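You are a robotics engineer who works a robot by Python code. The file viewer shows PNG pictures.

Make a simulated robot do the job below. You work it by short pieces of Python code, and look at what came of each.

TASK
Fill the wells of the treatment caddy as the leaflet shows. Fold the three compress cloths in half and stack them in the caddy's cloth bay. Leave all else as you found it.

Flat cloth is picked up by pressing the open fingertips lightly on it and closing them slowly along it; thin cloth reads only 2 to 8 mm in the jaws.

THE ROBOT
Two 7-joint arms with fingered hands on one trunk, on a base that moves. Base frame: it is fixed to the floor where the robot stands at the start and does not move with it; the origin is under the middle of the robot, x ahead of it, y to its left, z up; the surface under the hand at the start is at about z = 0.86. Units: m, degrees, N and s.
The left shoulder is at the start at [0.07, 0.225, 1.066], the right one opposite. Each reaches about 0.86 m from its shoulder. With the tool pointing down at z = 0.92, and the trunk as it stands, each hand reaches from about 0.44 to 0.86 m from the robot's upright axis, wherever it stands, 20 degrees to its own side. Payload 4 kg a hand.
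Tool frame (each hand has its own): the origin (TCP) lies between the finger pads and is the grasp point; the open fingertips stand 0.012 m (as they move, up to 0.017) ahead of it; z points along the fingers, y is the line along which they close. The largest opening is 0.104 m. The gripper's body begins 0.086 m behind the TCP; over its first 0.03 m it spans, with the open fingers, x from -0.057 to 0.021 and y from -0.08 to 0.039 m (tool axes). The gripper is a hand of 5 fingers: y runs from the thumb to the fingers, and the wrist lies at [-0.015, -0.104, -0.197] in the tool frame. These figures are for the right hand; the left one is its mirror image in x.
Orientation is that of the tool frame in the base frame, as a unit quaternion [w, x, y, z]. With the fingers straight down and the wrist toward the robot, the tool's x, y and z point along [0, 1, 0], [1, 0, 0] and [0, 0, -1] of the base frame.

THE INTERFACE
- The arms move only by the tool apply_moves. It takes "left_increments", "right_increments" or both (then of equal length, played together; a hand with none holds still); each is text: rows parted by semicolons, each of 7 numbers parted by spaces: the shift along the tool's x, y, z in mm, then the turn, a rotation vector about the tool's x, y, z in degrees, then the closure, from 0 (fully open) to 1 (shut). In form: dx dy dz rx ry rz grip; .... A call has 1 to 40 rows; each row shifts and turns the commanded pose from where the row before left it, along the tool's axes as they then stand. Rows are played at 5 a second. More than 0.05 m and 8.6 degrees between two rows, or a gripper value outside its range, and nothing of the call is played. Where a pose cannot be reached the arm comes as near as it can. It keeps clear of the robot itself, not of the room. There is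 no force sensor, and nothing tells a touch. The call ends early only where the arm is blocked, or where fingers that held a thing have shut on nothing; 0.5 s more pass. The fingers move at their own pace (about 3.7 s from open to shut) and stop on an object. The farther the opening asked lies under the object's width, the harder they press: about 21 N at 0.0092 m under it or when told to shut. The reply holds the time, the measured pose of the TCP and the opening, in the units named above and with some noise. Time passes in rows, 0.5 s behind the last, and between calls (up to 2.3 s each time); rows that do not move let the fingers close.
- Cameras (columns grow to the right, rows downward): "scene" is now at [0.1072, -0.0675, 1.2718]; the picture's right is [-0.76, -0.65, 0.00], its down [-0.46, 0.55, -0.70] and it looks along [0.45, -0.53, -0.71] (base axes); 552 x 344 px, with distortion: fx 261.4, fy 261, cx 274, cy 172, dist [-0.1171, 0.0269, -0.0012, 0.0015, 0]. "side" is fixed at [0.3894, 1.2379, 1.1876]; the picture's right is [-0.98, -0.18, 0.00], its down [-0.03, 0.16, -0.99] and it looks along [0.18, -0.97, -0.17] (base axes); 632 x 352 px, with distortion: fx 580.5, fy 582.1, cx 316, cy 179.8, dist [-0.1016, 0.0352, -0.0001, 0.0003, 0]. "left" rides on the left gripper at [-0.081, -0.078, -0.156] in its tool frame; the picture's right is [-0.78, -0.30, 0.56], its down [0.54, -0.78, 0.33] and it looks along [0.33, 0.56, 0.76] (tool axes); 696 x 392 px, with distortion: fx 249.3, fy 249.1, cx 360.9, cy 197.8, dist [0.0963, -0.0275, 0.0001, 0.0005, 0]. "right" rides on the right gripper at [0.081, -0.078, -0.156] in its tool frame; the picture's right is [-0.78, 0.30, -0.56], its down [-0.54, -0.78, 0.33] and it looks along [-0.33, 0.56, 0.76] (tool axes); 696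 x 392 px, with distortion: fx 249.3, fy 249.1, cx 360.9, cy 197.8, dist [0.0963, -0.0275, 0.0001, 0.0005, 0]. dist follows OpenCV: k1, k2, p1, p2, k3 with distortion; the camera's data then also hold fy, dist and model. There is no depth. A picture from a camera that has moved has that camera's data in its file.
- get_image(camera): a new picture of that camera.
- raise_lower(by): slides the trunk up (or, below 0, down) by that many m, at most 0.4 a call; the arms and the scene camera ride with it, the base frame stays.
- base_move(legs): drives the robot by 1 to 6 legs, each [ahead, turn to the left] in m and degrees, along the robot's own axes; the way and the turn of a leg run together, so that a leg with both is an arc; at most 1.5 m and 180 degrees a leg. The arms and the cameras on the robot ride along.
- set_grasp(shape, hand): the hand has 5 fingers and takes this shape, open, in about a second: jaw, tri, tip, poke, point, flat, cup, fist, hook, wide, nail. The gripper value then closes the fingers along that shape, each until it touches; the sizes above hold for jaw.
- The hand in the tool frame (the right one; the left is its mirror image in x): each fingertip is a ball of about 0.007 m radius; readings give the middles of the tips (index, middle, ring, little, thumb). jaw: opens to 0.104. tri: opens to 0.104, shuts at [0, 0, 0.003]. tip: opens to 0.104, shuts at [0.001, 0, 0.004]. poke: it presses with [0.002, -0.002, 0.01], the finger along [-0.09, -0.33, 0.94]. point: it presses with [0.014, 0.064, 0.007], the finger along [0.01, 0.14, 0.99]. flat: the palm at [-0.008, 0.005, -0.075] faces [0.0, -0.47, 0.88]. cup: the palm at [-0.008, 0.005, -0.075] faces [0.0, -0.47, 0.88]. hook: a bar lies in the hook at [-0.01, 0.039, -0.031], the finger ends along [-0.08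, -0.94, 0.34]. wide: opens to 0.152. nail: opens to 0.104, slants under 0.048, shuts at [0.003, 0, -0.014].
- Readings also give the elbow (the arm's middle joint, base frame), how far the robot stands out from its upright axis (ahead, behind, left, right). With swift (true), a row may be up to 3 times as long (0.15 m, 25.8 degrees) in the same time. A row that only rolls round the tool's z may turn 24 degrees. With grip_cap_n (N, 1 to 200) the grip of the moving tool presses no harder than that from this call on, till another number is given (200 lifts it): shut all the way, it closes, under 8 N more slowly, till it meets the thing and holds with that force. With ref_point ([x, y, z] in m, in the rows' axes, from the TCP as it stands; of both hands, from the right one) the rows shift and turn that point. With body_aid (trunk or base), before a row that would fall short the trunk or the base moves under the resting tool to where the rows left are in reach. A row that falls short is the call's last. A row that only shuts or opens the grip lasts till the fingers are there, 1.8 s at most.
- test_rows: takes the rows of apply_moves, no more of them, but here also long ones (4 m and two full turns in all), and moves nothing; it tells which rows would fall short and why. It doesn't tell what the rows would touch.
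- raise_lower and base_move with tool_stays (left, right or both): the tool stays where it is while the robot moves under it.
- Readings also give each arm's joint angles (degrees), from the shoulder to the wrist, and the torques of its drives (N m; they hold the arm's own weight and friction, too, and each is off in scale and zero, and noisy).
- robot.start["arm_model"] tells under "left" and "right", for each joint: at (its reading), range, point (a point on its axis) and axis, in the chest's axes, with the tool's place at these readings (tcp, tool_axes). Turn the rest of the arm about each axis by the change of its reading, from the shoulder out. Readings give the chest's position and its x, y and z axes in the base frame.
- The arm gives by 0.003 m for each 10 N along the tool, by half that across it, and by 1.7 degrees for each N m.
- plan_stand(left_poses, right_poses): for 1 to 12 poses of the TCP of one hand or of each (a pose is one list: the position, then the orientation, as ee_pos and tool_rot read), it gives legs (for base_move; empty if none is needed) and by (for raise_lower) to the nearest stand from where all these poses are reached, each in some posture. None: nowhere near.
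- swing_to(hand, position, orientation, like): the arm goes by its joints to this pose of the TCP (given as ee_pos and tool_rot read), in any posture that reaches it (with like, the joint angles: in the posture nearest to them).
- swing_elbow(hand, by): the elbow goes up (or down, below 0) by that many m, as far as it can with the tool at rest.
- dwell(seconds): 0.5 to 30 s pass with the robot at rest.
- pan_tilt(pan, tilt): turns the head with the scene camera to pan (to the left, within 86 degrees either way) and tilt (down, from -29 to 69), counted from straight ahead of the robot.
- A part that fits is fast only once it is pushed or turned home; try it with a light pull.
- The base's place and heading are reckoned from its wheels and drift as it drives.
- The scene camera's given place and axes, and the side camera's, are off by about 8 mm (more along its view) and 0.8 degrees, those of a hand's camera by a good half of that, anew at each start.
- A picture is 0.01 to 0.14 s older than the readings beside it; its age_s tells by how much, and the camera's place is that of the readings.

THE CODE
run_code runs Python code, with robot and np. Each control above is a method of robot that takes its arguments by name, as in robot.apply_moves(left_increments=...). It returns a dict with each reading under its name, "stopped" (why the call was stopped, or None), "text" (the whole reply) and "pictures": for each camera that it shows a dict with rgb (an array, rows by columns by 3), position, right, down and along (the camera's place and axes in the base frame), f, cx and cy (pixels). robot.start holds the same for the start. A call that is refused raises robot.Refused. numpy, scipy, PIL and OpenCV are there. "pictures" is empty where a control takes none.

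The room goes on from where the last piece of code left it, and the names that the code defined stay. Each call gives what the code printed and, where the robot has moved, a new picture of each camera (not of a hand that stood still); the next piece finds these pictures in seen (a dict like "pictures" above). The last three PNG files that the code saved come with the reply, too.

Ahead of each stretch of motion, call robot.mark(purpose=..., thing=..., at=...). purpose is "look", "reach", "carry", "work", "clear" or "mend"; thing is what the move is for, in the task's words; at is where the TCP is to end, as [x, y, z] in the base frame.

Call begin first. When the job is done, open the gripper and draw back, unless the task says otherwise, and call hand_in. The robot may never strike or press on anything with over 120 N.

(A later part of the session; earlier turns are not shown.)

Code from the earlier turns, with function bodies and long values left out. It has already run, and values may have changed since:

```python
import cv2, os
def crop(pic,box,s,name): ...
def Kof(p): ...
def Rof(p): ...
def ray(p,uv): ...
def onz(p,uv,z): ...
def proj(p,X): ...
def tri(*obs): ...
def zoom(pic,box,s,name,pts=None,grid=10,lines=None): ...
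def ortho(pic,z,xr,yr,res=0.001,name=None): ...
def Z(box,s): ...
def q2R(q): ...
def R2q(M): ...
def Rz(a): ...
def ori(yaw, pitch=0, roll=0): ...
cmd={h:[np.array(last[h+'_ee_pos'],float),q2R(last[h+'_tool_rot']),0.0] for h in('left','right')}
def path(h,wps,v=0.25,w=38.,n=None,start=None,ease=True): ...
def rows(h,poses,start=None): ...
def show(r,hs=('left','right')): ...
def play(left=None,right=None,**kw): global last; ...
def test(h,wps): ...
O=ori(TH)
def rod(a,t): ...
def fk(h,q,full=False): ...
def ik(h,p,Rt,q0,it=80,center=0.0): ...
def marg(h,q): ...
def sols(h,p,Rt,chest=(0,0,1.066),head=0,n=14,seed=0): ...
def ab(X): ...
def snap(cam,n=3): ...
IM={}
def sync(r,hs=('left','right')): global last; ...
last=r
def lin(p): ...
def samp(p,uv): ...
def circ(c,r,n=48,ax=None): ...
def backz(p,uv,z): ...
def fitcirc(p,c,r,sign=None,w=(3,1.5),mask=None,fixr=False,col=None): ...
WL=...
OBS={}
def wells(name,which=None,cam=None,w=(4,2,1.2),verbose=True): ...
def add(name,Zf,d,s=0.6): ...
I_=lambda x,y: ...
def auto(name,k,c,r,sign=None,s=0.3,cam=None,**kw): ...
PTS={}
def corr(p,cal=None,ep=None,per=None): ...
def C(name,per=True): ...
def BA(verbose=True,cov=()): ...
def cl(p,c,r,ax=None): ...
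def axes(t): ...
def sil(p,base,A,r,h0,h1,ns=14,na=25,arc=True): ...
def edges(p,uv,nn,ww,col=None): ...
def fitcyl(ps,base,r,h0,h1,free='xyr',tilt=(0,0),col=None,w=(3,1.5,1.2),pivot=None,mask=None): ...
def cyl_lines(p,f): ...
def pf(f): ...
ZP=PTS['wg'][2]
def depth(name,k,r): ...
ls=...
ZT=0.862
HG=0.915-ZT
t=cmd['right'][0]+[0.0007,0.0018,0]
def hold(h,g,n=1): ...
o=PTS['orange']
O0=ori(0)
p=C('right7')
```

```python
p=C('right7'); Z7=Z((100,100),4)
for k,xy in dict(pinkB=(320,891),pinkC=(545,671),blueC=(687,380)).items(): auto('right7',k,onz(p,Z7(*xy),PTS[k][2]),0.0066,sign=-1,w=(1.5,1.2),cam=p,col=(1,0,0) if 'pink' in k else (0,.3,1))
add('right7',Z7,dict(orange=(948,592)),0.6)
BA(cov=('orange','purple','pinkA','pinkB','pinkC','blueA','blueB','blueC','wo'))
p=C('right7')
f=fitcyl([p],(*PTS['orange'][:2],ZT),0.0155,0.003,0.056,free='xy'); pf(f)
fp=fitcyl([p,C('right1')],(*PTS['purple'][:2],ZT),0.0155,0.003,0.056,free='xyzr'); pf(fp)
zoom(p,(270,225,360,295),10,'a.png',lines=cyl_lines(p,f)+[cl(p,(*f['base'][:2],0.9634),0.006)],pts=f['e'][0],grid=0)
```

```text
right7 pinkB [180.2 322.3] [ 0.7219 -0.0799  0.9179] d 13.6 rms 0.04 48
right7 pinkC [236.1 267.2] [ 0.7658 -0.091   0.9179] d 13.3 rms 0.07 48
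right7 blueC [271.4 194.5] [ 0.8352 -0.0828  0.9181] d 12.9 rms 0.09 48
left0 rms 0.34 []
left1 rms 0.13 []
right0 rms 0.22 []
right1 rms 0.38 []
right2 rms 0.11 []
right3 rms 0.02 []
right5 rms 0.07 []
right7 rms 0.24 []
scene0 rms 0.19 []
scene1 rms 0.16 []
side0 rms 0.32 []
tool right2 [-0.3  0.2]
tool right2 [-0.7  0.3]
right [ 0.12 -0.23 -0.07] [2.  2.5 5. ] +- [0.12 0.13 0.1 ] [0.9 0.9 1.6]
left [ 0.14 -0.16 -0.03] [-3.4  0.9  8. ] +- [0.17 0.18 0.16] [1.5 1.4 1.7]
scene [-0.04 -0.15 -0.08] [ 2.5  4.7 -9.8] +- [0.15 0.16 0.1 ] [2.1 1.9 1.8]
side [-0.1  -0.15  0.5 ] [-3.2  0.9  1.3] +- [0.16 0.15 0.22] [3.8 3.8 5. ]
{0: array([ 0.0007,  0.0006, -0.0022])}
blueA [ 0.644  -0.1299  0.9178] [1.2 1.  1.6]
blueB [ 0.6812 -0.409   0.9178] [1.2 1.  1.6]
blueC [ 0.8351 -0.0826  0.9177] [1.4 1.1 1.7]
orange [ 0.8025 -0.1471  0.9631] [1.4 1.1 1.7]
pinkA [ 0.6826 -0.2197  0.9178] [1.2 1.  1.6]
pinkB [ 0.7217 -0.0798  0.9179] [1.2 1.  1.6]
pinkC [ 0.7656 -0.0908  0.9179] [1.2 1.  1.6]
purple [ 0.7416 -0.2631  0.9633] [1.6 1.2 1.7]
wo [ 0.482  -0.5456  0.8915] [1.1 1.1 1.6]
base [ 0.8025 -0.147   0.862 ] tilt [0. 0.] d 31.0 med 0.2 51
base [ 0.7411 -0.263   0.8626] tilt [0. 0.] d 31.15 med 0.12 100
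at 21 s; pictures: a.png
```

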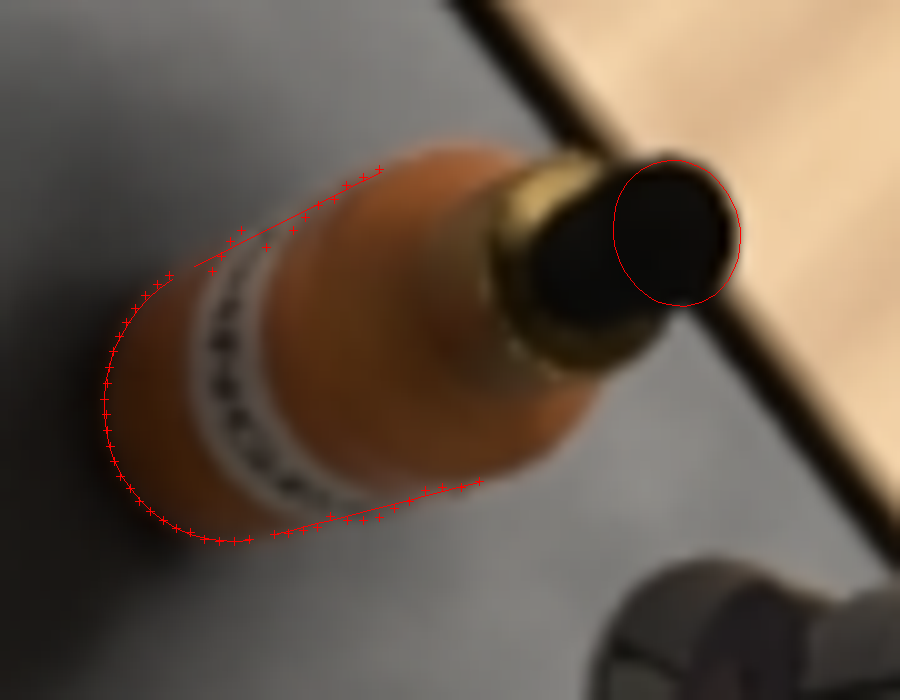

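```python
ZP=PTS['wg'][2]
for k in WL: WL[k]=(PTS[k][0],PTS[k][1],WL[k][2])
o=np.array([0.8028,-0.147])
robot.mark(purpose='reach',thing='orange bottle',at=[o[0],o[1],0.915])
ps=path('right',[((o[0],o[1],0.98),O0,0.45),((o[0],o[1],0.915),O0,0.48)],v=0.09)
play(right=ps+[(ps[-1][0],O0,1.0)],grip_cap_n=10); print(last['right_fingertips'])
IM['right8']=snap('right',2)
if 0.018<last['right_finger_gap']<0.032:
    w=PTS['wo']; t=w+[0.0003,0.001,0]
    robot.mark(purpose='carry',thing='orange bottle',at=[t[0],t[1],0.925])
    play(right=path('right',[((o[0],o[1],0.96),O0,1),((o[0]-0.02,o[1]-0.03,1.035),ori(-3),1),((t[0]+0.06,t[1]+0.03,1.045),ori(-19),1),((t[0],t[1],1.02),O,1),((t[0],t[1],ZP+HG+0.008),O,1)],v=0.2))
    print(last['right_fingertips'])
    IM['right9']=snap('right',3); p=C('right9'); b0=cmd['right'][0]-[0,0,HG]
    zoom(p,(200,170,420,392),5,'a.png',lines=[cl(p,b0,0.0155)]+[cl(p,PTS[k],WL[k][2]) for k in WL if k not in('wc','ws')])
    zoom(IM['right8'],(295,205,395,285),10,'b.png',grid=0)
```

```text
t 24.1 stopped None chest z 1.0687
right [0.8036, -0.1467, 0.9147] err mm [ 0.8  0.3 -0.3] deg [ 0.    0.   -0.32] gap 0.0243 q [83.1, 27.4, -62.6, 51.0, 51.3, -72.0, 30.2] elb [0.426, -0.293, 1.042]
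[[0.008, 0.0174, 0.0031], [-0.0089, 0.0172, 0.0044], [-0.0255, -0.0066, -0.0589], [-0.0361, -0.0077, -0.0652], [-0.0006, -0.0229, 0.0025]]
t 28.6 stopped None chest z 1.0698
right [0.4827, -0.544, 0.9523] err mm [ 0.4  0.6 -0.2] deg [ 0.22  0.29 -0.05] gap 0.0235 q [80.3, 109.0, -69.1, 105.1, 78.4, -68.1, 30.3] elb [0.076, -0.538, 1.092]
[[0.008, 0.0174, 0.0031], [-0.0089, 0.0172, 0.0044], [-0.0249, -0.0037, -0.0654], [-0.0374, -0.0049, -0.0705], [-0.001, -0.0222, 0.0027]]
at 29 s; pictures: scene, right, side, a.png, b.png
```

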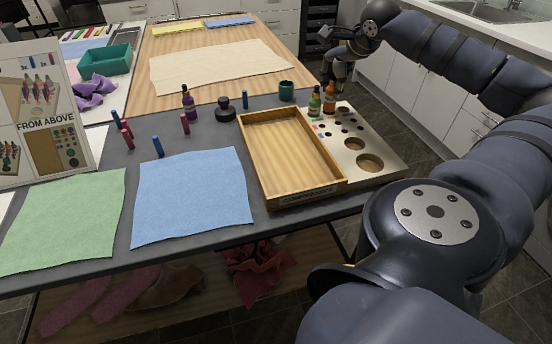

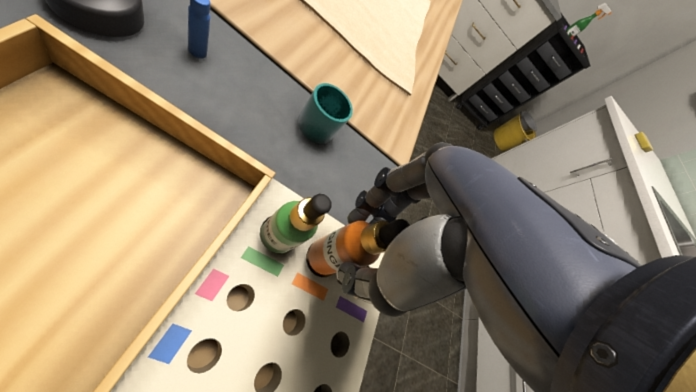

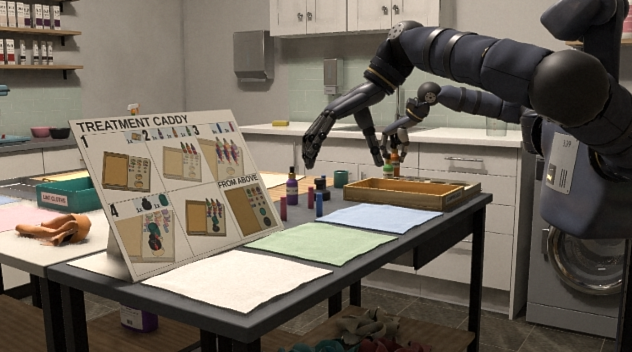

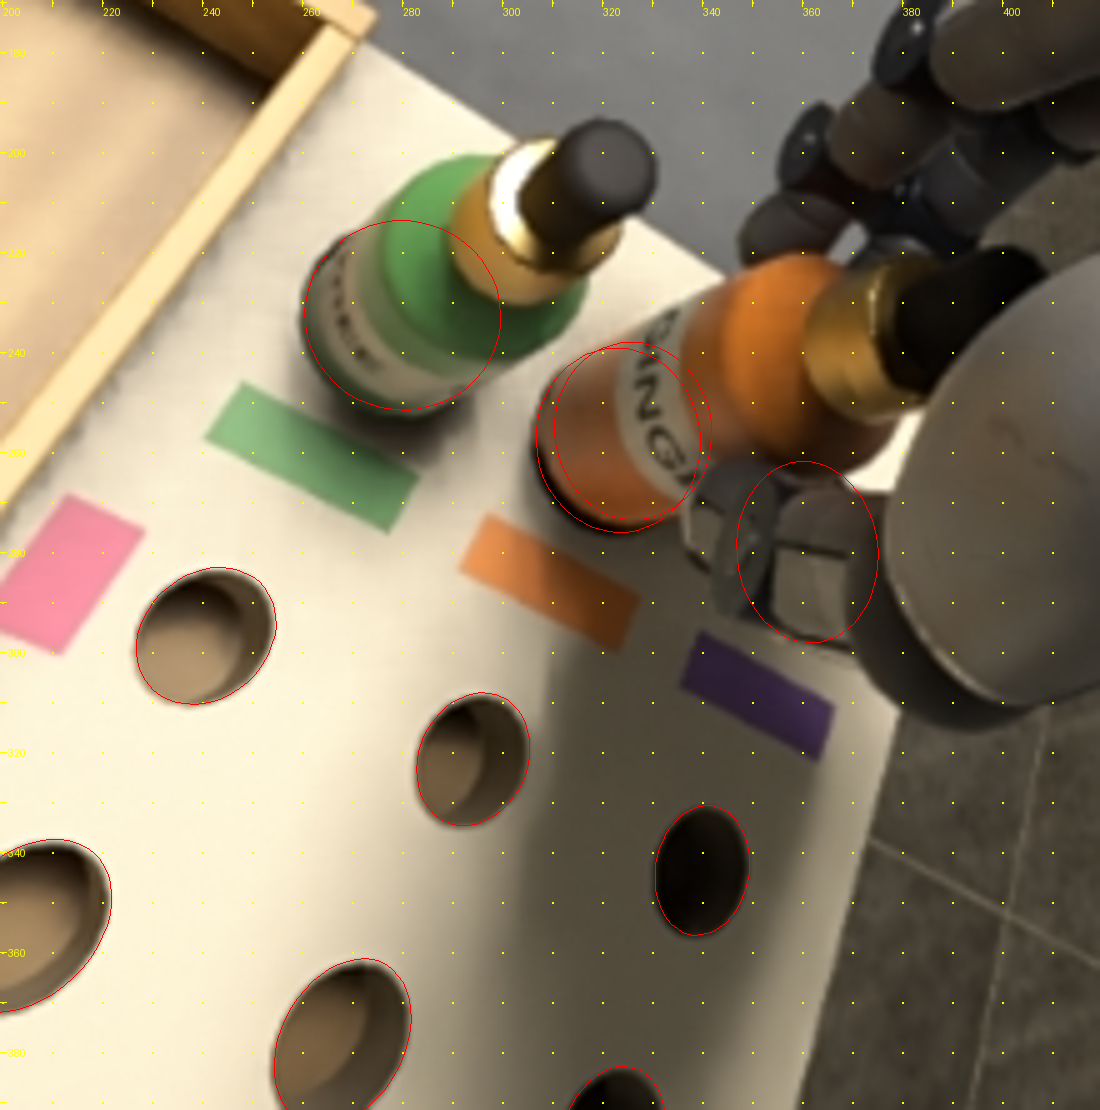

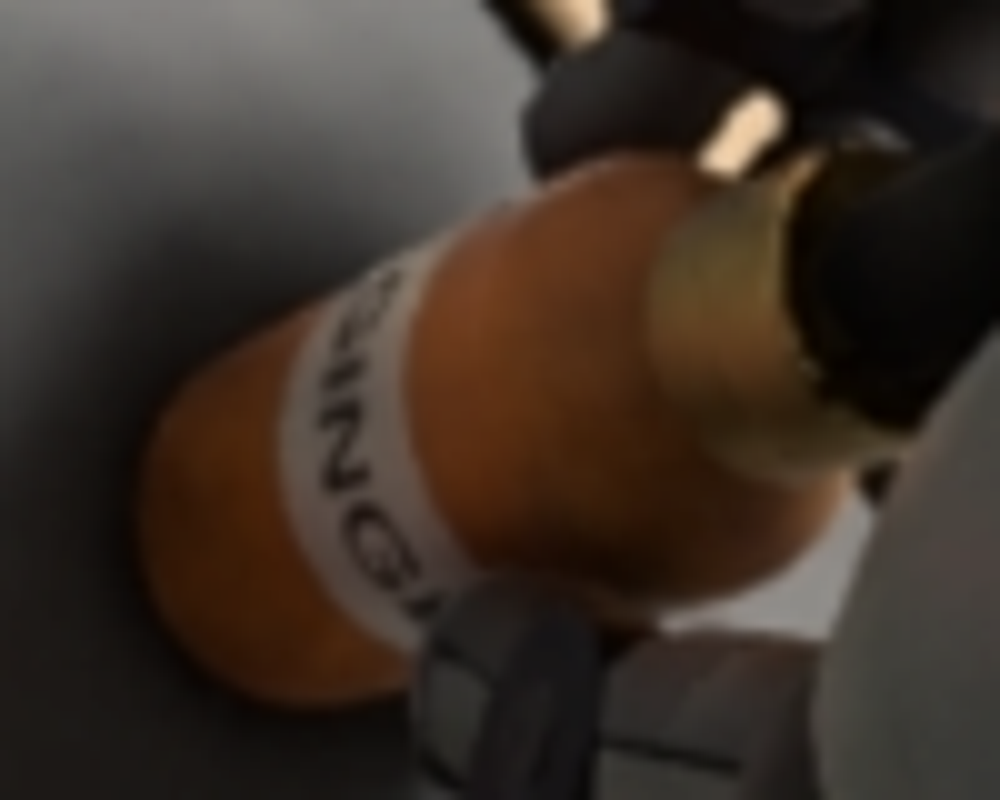

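```python
def local(name,which,w=(2.5,1.2)):
    p=C(name); d=[]
    for k in which:
        f=fitcirc(p,PTS[k],WL[k][2],sign=1,w=w)
        print(' ',k,((f['c']-PTS[k])[:2]*1000).round(1),round(f['r']*2000,1),round(f['rms'],2),f['n'])
        if f['rms']<0.2 and f['n']>24 and abs(f['r']-WL[k][2])<0.001: d.append(f['c']-PTS[k]); OBS[name,k]=(f['uv'],0.3)
    return np.median(d,0)
d=local('right9',['p1','p2','p3','b1','b2']); print('offset',d)
p=C('right9')
ff=fitcirc(p,PTS['wo'],0.0167,sign=1,mask=lambda e:(e[:,0]<330)&(e[:,1]>248),fixr=True,w=(2,1.2)); print('wo seen',ff['c'],'model',PTS['wo']+d)
m=lambda e:(e[:,1]<255)|(e[:,0]<333)
f8=fitcyl([C('right8')],(o[0],o[1],ZT),0.0155,0.003,0.056,free='xy',col=(1,-.3,-.7),mask=m); pf(f8)
f9=fitcyl([p],b0,0.0155,0.003,0.056,free='xy',col=(1,-.3,-.7),mask=m); pf(f9); print(b0)
zoom(p,(295,205,395,285),10,'a.png',lines=cyl_lines(p,f9)+[cl(p,PTS['wo']+d,0.0167)],pts=f9['e'][0],grid=0)
```

```text
p1 [-0.3  0.4] 17.9 0.07 48
  p2 [-0.3  0.5] 17.9 0.07 48
  p3 [-0.3  0.4] 17.8 0.04 48
  b1 [-0.3  0.4] 18.0 0.05 48
  b2 [-0.4  0.4] 18.0 0.07 35
offset [-0.0003  0.0004  0.    ]
wo seen [ 0.4816 -0.5448  0.8915] model [ 0.4817 -0.5452  0.8915]
base [ 0.8023 -0.1461  0.862 ] tilt [0. 0.] d 31.0 med 0.26 40
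base [ 0.4816 -0.5423  0.8995] tilt [0. 0.] d 31.0 med 0.2 36
[ 0.4823 -0.5446  0.8995]
at 29 s; pictures: a.png
```

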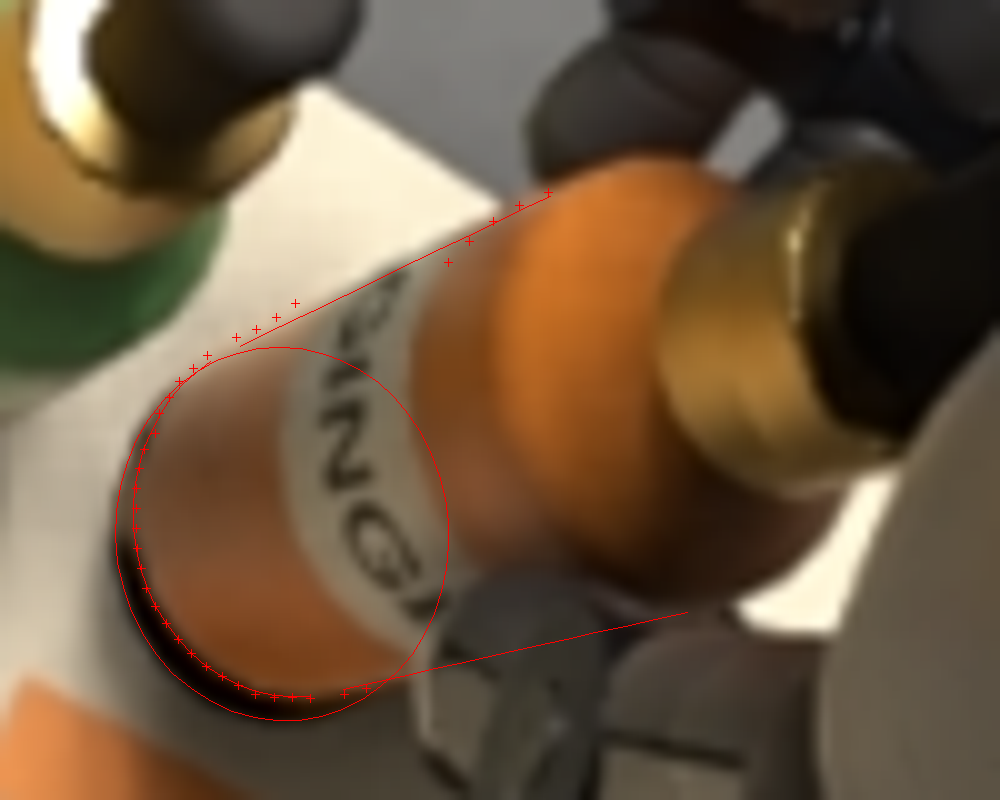

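```python
t=cmd['right'][0]+[0.0001,-0.0024,0]
robot.mark(purpose='carry',thing='orange bottle',at=[t[0],t[1],0.925])
play(right=path('right',[((t[0],t[1],ZP+HG+0.004),O,1),((t[0],t[1],0.925),O,1)],v=0.022))
print(last['right_fingertips'])
IM['right10']=snap('right',2); p=C('right10')
zoom(p,(255,175,395,285),8,'a.png',lines=[cl(p,PTS['wo'],0.0167)],grid=0)
```

```text
t 30.3 stopped None chest z 1.0698
right [0.4827, -0.5467, 0.925] err mm [0.3 0.3 0. ] deg [ 0.19  0.13 -0.05] gap 0.0234 q [78.8, 109.9, -73.2, 105.7, 77.1, -62.8, 31.4] elb [0.072, -0.538, 1.094]
[[0.008, 0.0174, 0.0031], [-0.0089, 0.0172, 0.0044], [-0.0249, -0.0037, -0.0654], [-0.0374, -0.0049, -0.0705], [-0.001, -0.0222, 0.0027]]
at 30 s; pictures: scene, right, side, a.png
```

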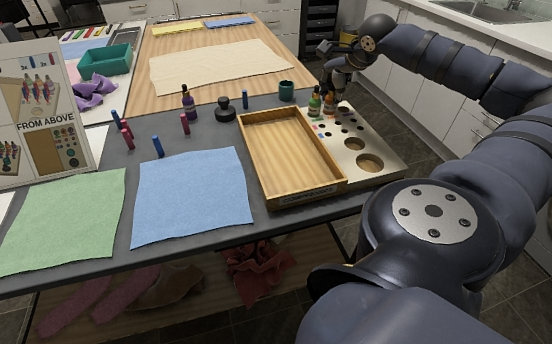

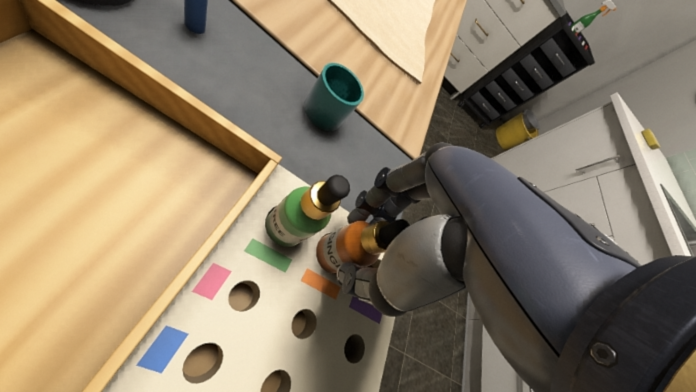

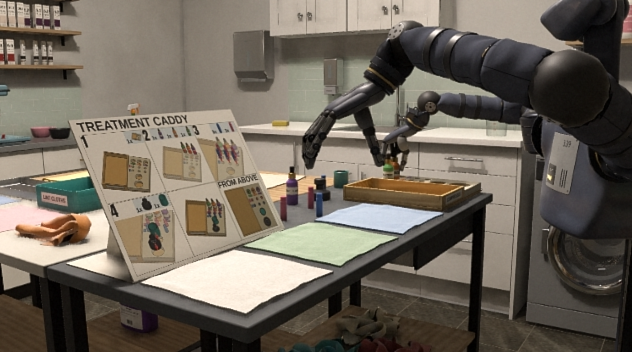

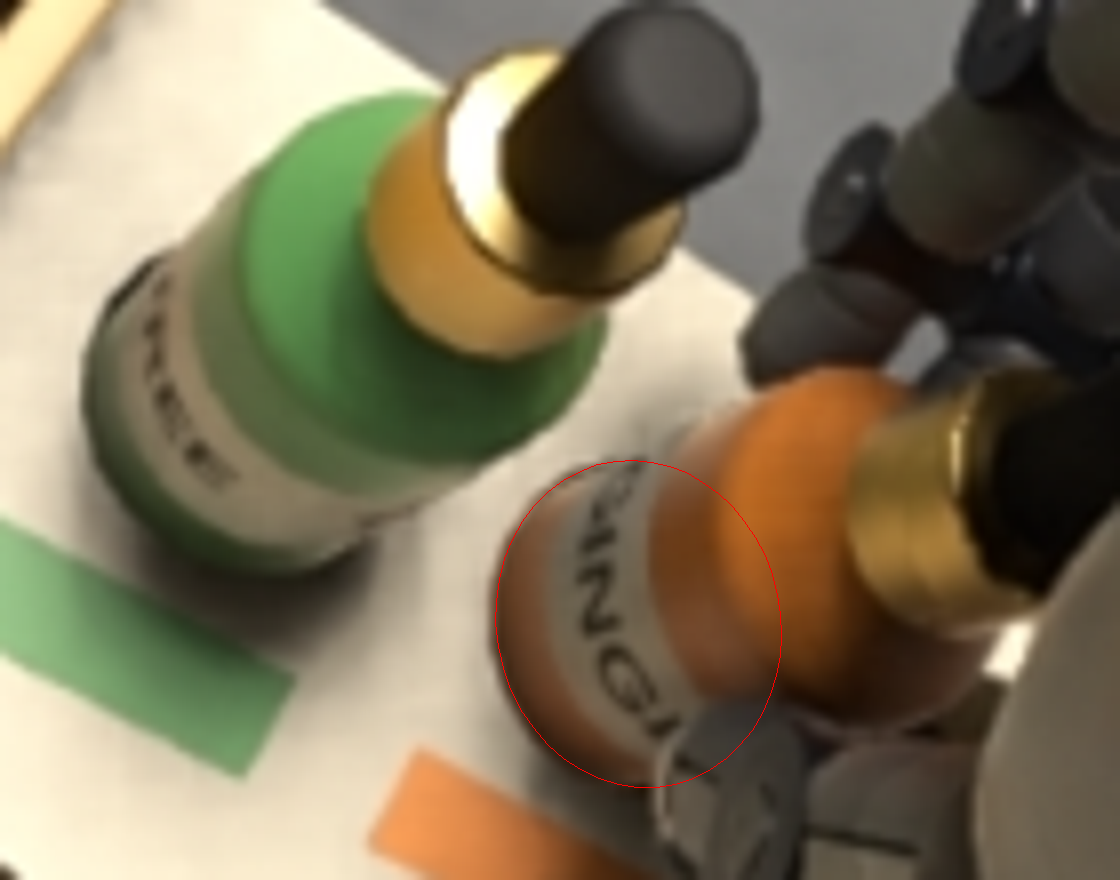

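```python
local('right10',['p1','p2','p3','b1'])
robot.mark(purpose='clear',thing='orange bottle',at=[t[0],t[1],1.0])
play(right=hold('right',0.5))
o=np.array([0.7415,-0.263]); O1=ori(-10)
robot.mark(purpose='reach',thing='purple bottle',at=[o[0],o[1],0.915])
ps=path('right',[((t[0],t[1],0.985),O,0.45),((t[0]+0.03,t[1]+0.03,1.02),ori(-20),0.45),((o[0]-0.03,o[1]-0.03,1.015),ori(-12),0.45),((o[0],o[1],0.98),O1,0.45),((o[0],o[1],0.915),O1,0.48)],v=0.2)
play(right=ps+[(ps[-1][0],O1,0.48),(ps[-1][0],O1,1.0)],grip_cap_n=10); print(last['right_fingertips'])
IM['right11']=snap('right',2)
if 0.018<last['right_finger_gap']<0.032:
    w=PTS['wp']; t=w+[0.0003,0.0,0]
    robot.mark(purpose='carry',thing='purple bottle',at=[t[0],t[1],0.925])
    play(right=path('right',[((o[0],o[1],0.96),O1,1),((o[0]-0.03,o[1]-0.05,1.025),ori(-12),1),((t[0]+0.06,t[1]+0.02,1.045),ori(-19),1),((t[0],t[1],1.02),O,1),((t[0],t[1],ZP+HG+0.008),O,1)],v=0.2))
    print(last['right_fingertips'])
    IM['right12']=snap('right',3); p=C('right12'); b0=cmd['right'][0]-[0,0,HG]
    d=local('right12',['p1','p2','p3','b1','b2','b3']); print('well',PTS['wp']+d)
    f9=fitcyl([p],b0,0.0155,0.003,0.056,free='xy',col=(.4,-1,.6),mask=m); pf(f9); print(b0)
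    f8=fitcyl([C('right11')],(o[0],o[1],ZT),0.0155,0.003,0.056,free='xy',col=(.4,-1,.6),mask=m); pf(f8)
    zoom(p,(295,205,395,285),10,'a.png',lines=cyl_lines(p,f9)+[cl(p,PTS['wp']+d,0.0167)],pts=f9['e'][0],grid=0)
    zoom(IM['right11'],(295,205,395,285),10,'b.png',grid=0)
```

```text
p1 [-0.2  0.3] 17.9 0.07 48
  p2 [-0.2  0.4] 17.9 0.02 46
  p3 [-0.2  0.3] 17.9 0.01 48
  b1 [-0.2  0.3] 18.0 0.06 48
t 32.0 stopped None chest z 1.0698
right [0.4828, -0.5467, 0.9248] err mm [ 0.4  0.3 -0.2] deg [ 0.19  0.13 -0.05] gap 0.0514 q [78.8, 109.9, -73.2, 105.6, 77.1, -62.7, 31.5] elb [0.072, -0.538, 1.094]
t 37.2 stopped None chest z 1.072
right [0.7416, -0.2624, 0.9147] err mm [ 0.1  0.6 -0.3] deg [-0.01 -0.16  0.02] gap 0.0253 q [78.1, 48.8, -62.6, 75.1, 52.6, -77.6, 41.9] elb [0.372, -0.404, 1.033]
[[0.0086, 0.0181, 0.003], [-0.0086, 0.0176, 0.0044], [-0.0246, -0.0068, -0.0604], [-0.0355, -0.0077, -0.0662], [0.0009, -0.0229, 0.0034]]
t 41.0 stopped None chest z 1.0703
right [0.4646, -0.5872, 0.9522] err mm [-0.3 -0.1 -0.3] deg [ 0.03  0.16 -0.05] gap 0.0227 q [83.9, 111.7, -72.4, 99.8, 81.4, -66.8, 21.5] elb [0.059, -0.536, 1.087]
[[0.0086, 0.0179, 0.004], [-0.0087, 0.0165, 0.0039], [-0.0254, -0.0049, -0.0658], [-0.0374, -0.0043, -0.0705], [0.0002, -0.022, 0.0022]]
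  p1 [-0.3  0. ] 18.0 0.01 48
  p2 [-0.3  0.2] 17.9 0.07 48
  p3 [-0.2  0.3] 17.9 0.05 48
  b1 [-0.2 -0. ] 18.0 0.05 48
  b2 [-0.3  0.1] 17.9 0.06 48
  b3 [-0.3  0.4] 18.0 0.02 37
well [ 0.4644 -0.587   0.8915]
base [ 0.4637 -0.5863  0.8995] tilt [0. 0.] d 31.0 med 0.31 32
[ 0.4649 -0.5871  0.8995]
base [ 0.7409 -0.2611  0.862 ] tilt [0. 0.] d 31.0 med 0.22 28
at 41 s; pictures: scene, right, side, a.png, b.png
```

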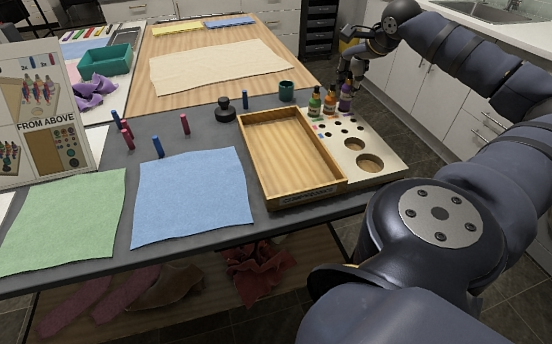

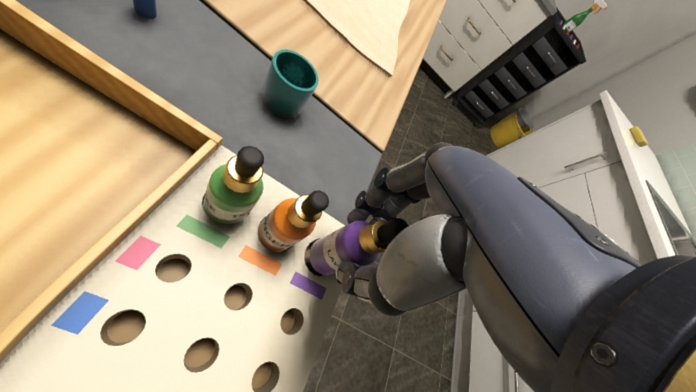

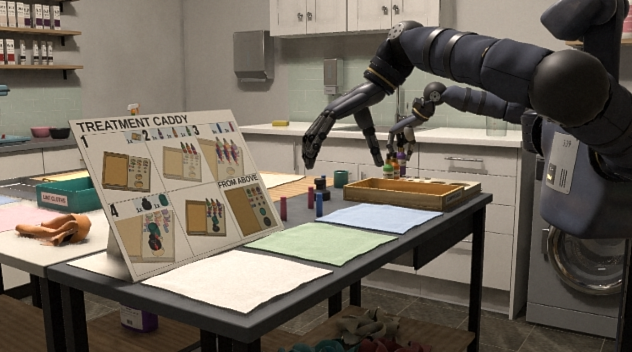

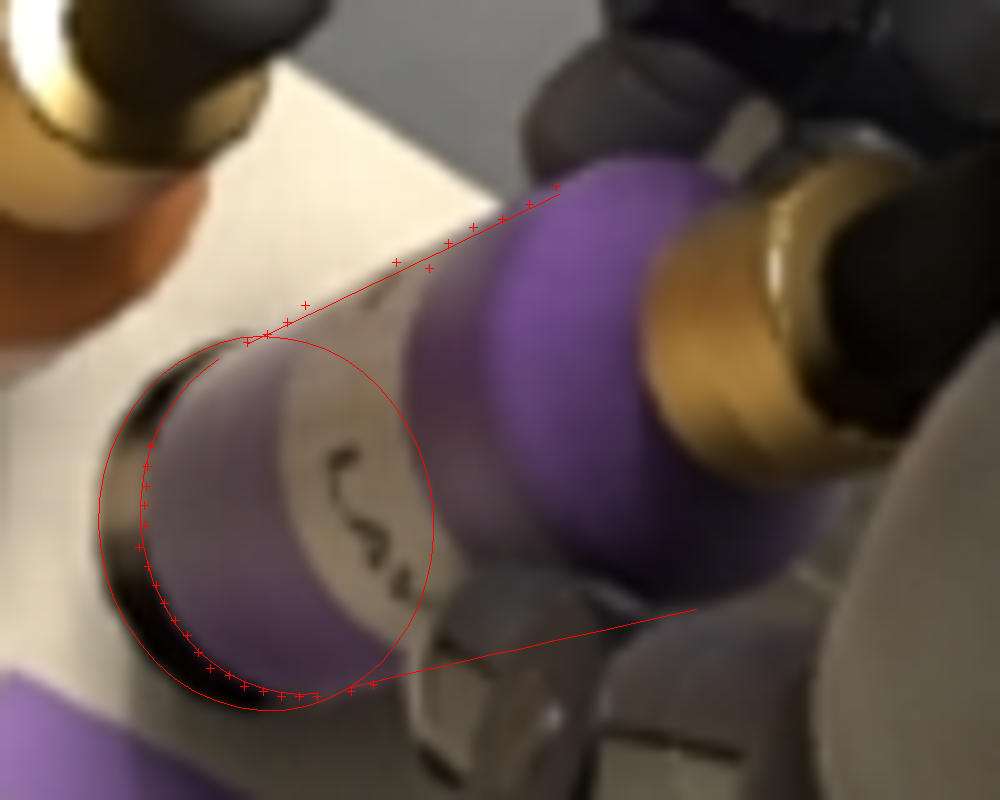

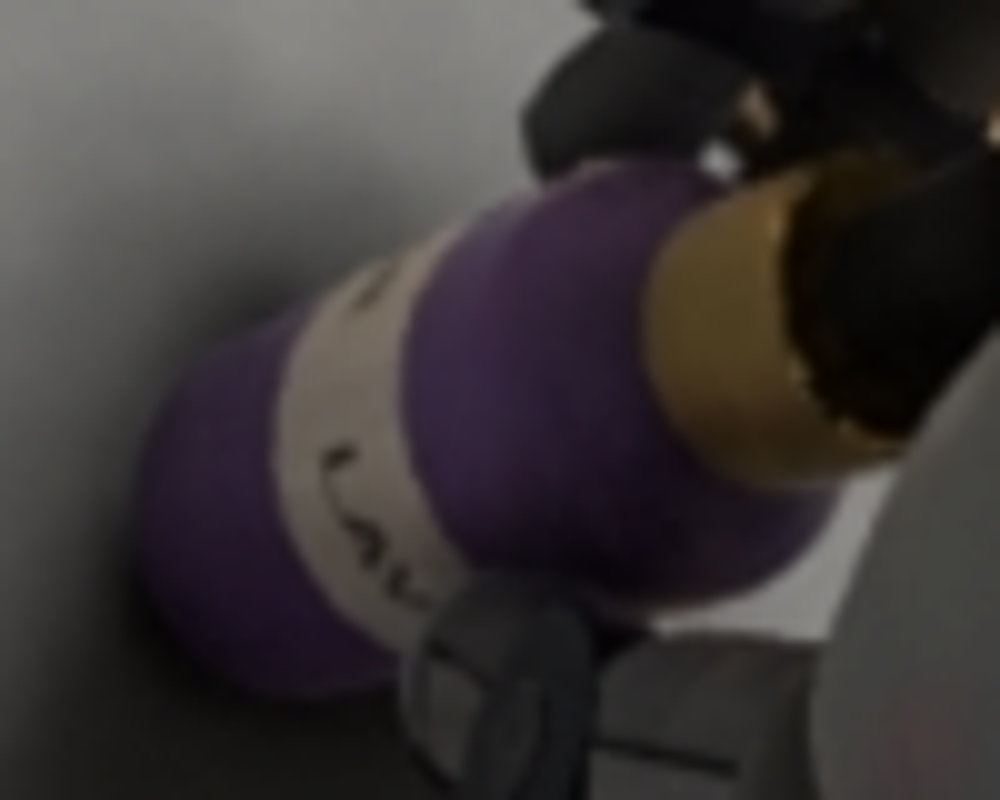

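```python
t=cmd['right'][0]+[0.0007,-0.0005,0]
robot.mark(purpose='carry',thing='purple bottle',at=[t[0],t[1],0.925])
play(right=path('right',[((t[0],t[1],ZP+HG+0.004),O,1),((t[0],t[1],0.925),O,1)],v=0.025))
print(last['right_fingertips'])
IM['right13']=snap('right',2); p=C('right13')
zoom(p,(195,135,395,295),6,'a.png',lines=[cl(p,PTS['wp'],0.0167)],grid=0)
f=fitcyl([C(n) for n in('right2','right3','right5','right6')],(*PTS['blueB'][:2],ZT),0.0072,0.003,0.036,free='xyzr'); pf(f)
f=fitcyl([C(n) for n in('right1','left1','left0')],(*PTS['pinkA'][:2],ZT),0.0072,0.003,0.036,free='xyr'); pf(f)
p=C('right3'); c=PTS['blueB']
zoom(p,(0,0,100,120),8,'b.png',lines=[cl(p,(c[0],c[1],ZT+h),r) for h,r in[(0,.0073),(.040,.0073),(.048,.0065),(.056,.0065)]],grid=0)
p=C('right1'); c=PTS['pinkA']
zoom(p,(255,5,315,65),14,'c.png',lines=[cl(p,(c[0],c[1],ZT+h),r) for h,r in[(0,.0073),(.040,.0073),(.056,.0065)]],grid=0)
```

```text
t 42.4 stopped None chest z 1.0703
right [0.4656, -0.588, 0.9249] err mm [-0.  -0.4 -0.1] deg [ 0.03  0.16 -0.05] gap 0.0227 q [82.8, 112.4, -76.6, 100.5, 80.6, -61.6, 22.5] elb [0.056, -0.536, 1.088]
[[0.0086, 0.0179, 0.004], [-0.0087, 0.0165, 0.0039], [-0.0254, -0.0049, -0.0658], [-0.0374, -0.0043, -0.0705], [0.0002, -0.022, 0.0022]]
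base [ 0.6812 -0.409   0.8606] tilt [0. 0.] d 15.48 med 0.19 208
base [ 0.6825 -0.2194  0.862 ] tilt [0. 0.] d 15.32 med 0.2 151
at 42 s; pictures: scene, right, side, a.png, b.png, c.png
```

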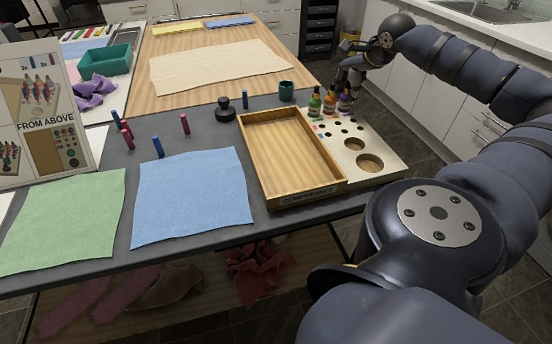

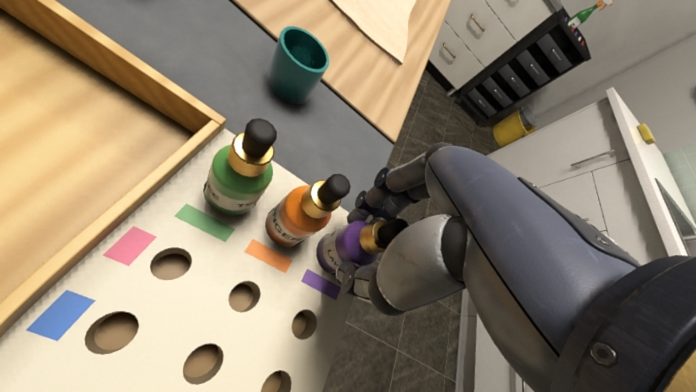

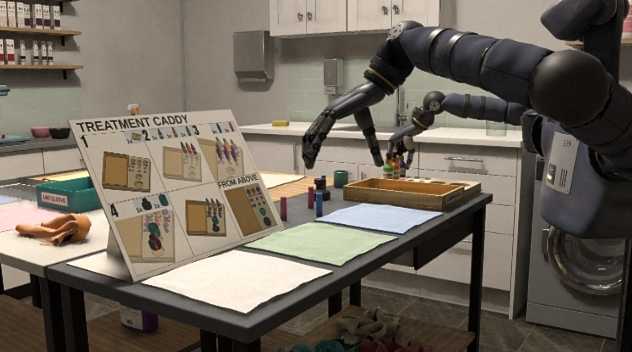

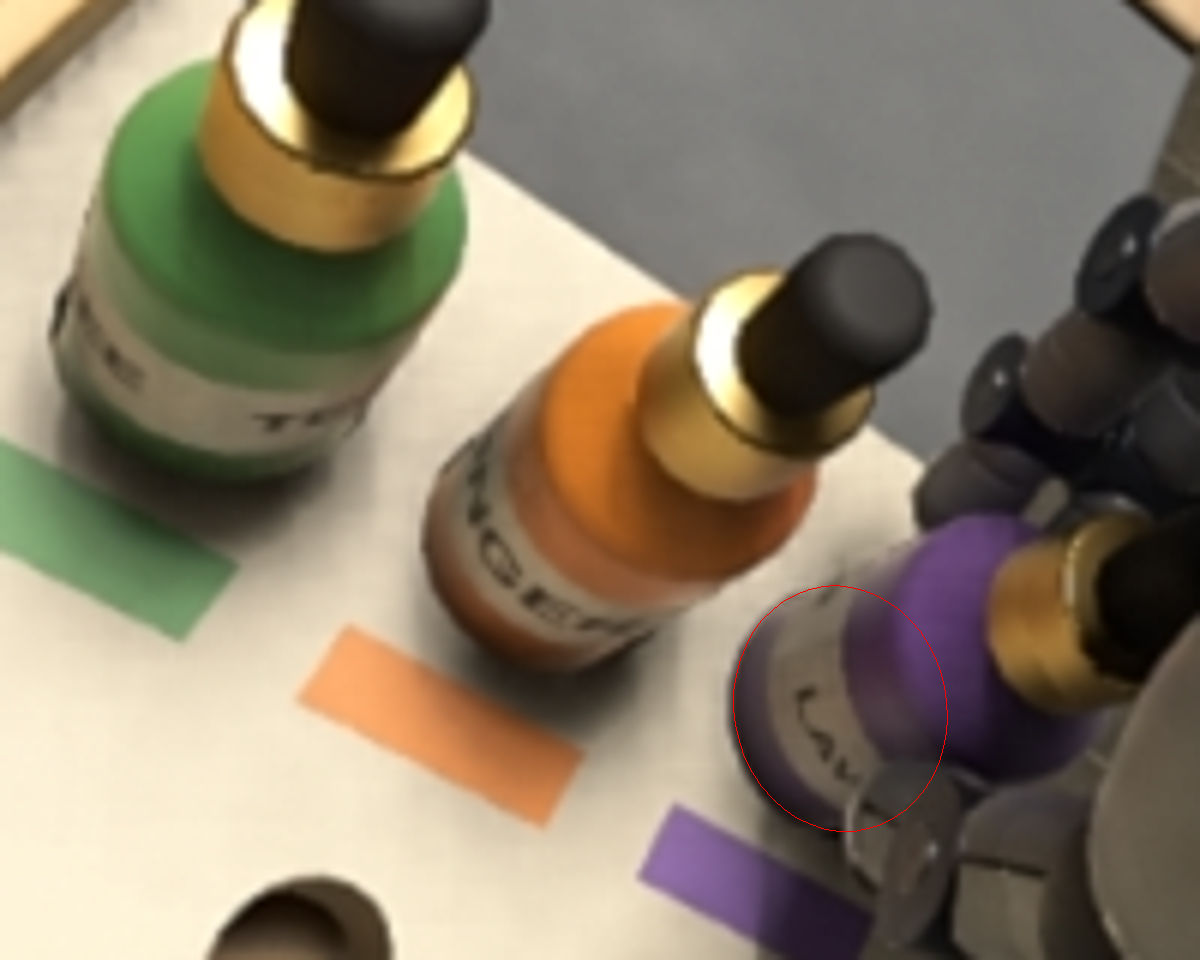

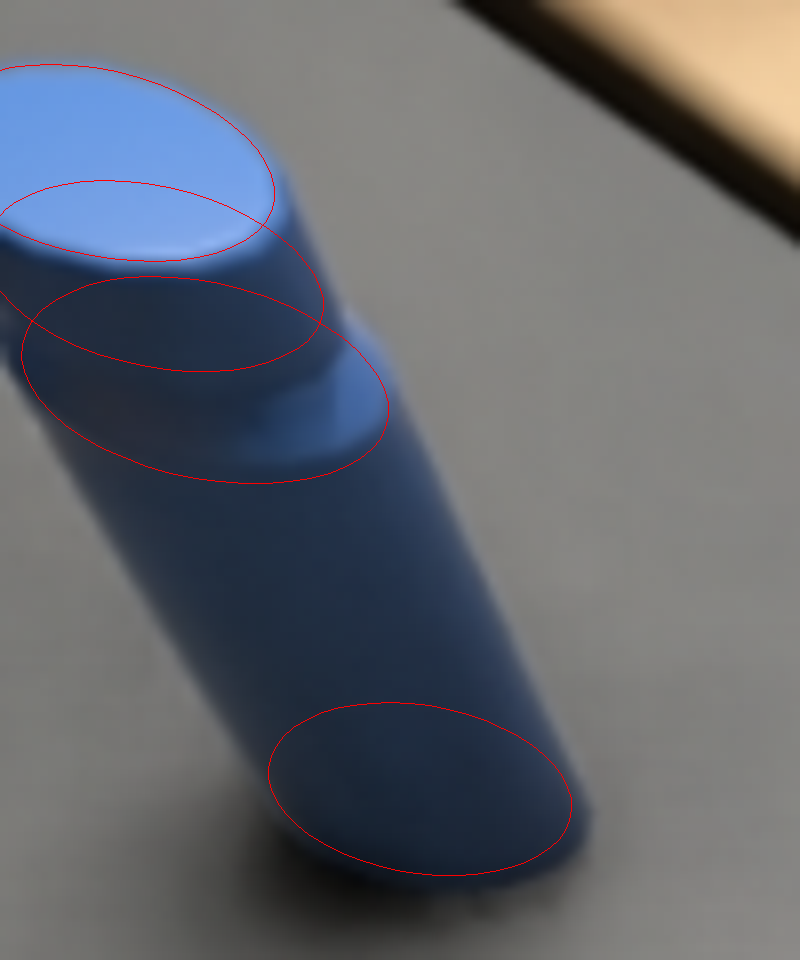

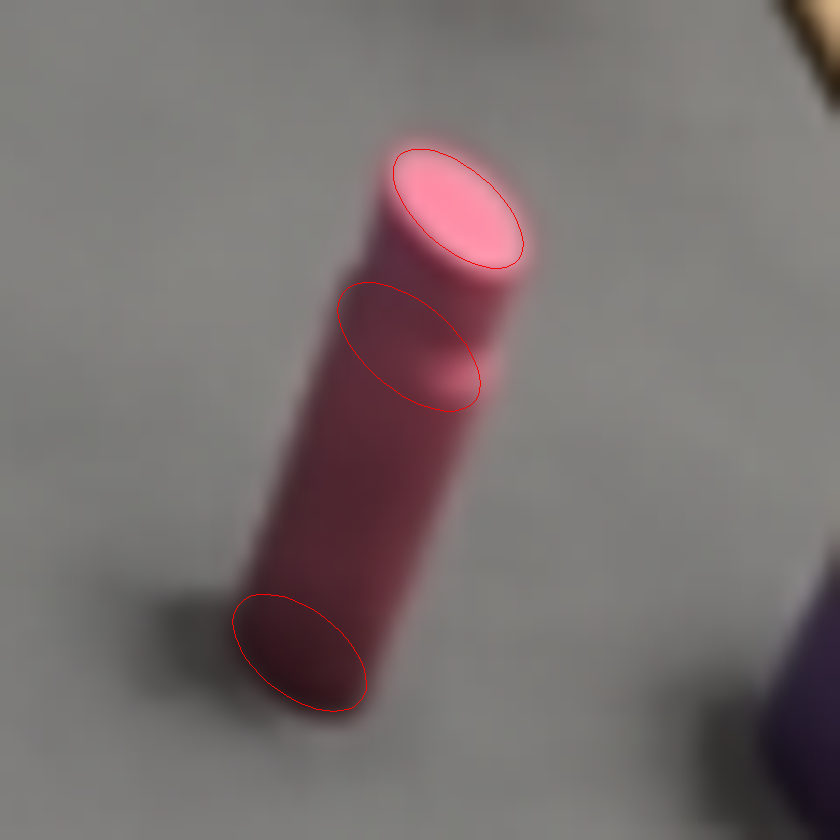

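```python
p=C('right13'); Rt=q2R(last['right_tool_rot']); tcp=np.array(last['right_ee_pos'])
def ontoolx(p,uv,x,Rt,tcp):
    o=Rt.T@(p['position']-tcp); d=Rt.T@ray(p,uv); return o+d*(x-o[0])/d[0]
zoom(p,(335,130,475,240),9,'a.png',lines=[proj(p,tcp+np.array([[0.009,y,z] for z in np.linspace(0.01,-0.1,23)])@Rt.T) for y in(0.02,0.03,0.04,0.05)]+[proj(p,tcp+np.array([[0.009,y,z] for y in np.linspace(0.01,0.06,6)])@Rt.T) for z in(0,-0.02,-0.04,-0.06,-0.08)],grid=0)
s_=snap('side',5); zoom(s_,(370,100,440,190),12,'b.png',grid=0)
s_=snap('scene',5); zoom(s_,(300,20,400,130),10,'c.png',grid=0)
```

```text
at 42 s; pictures: a.png, b.png, c.png
```

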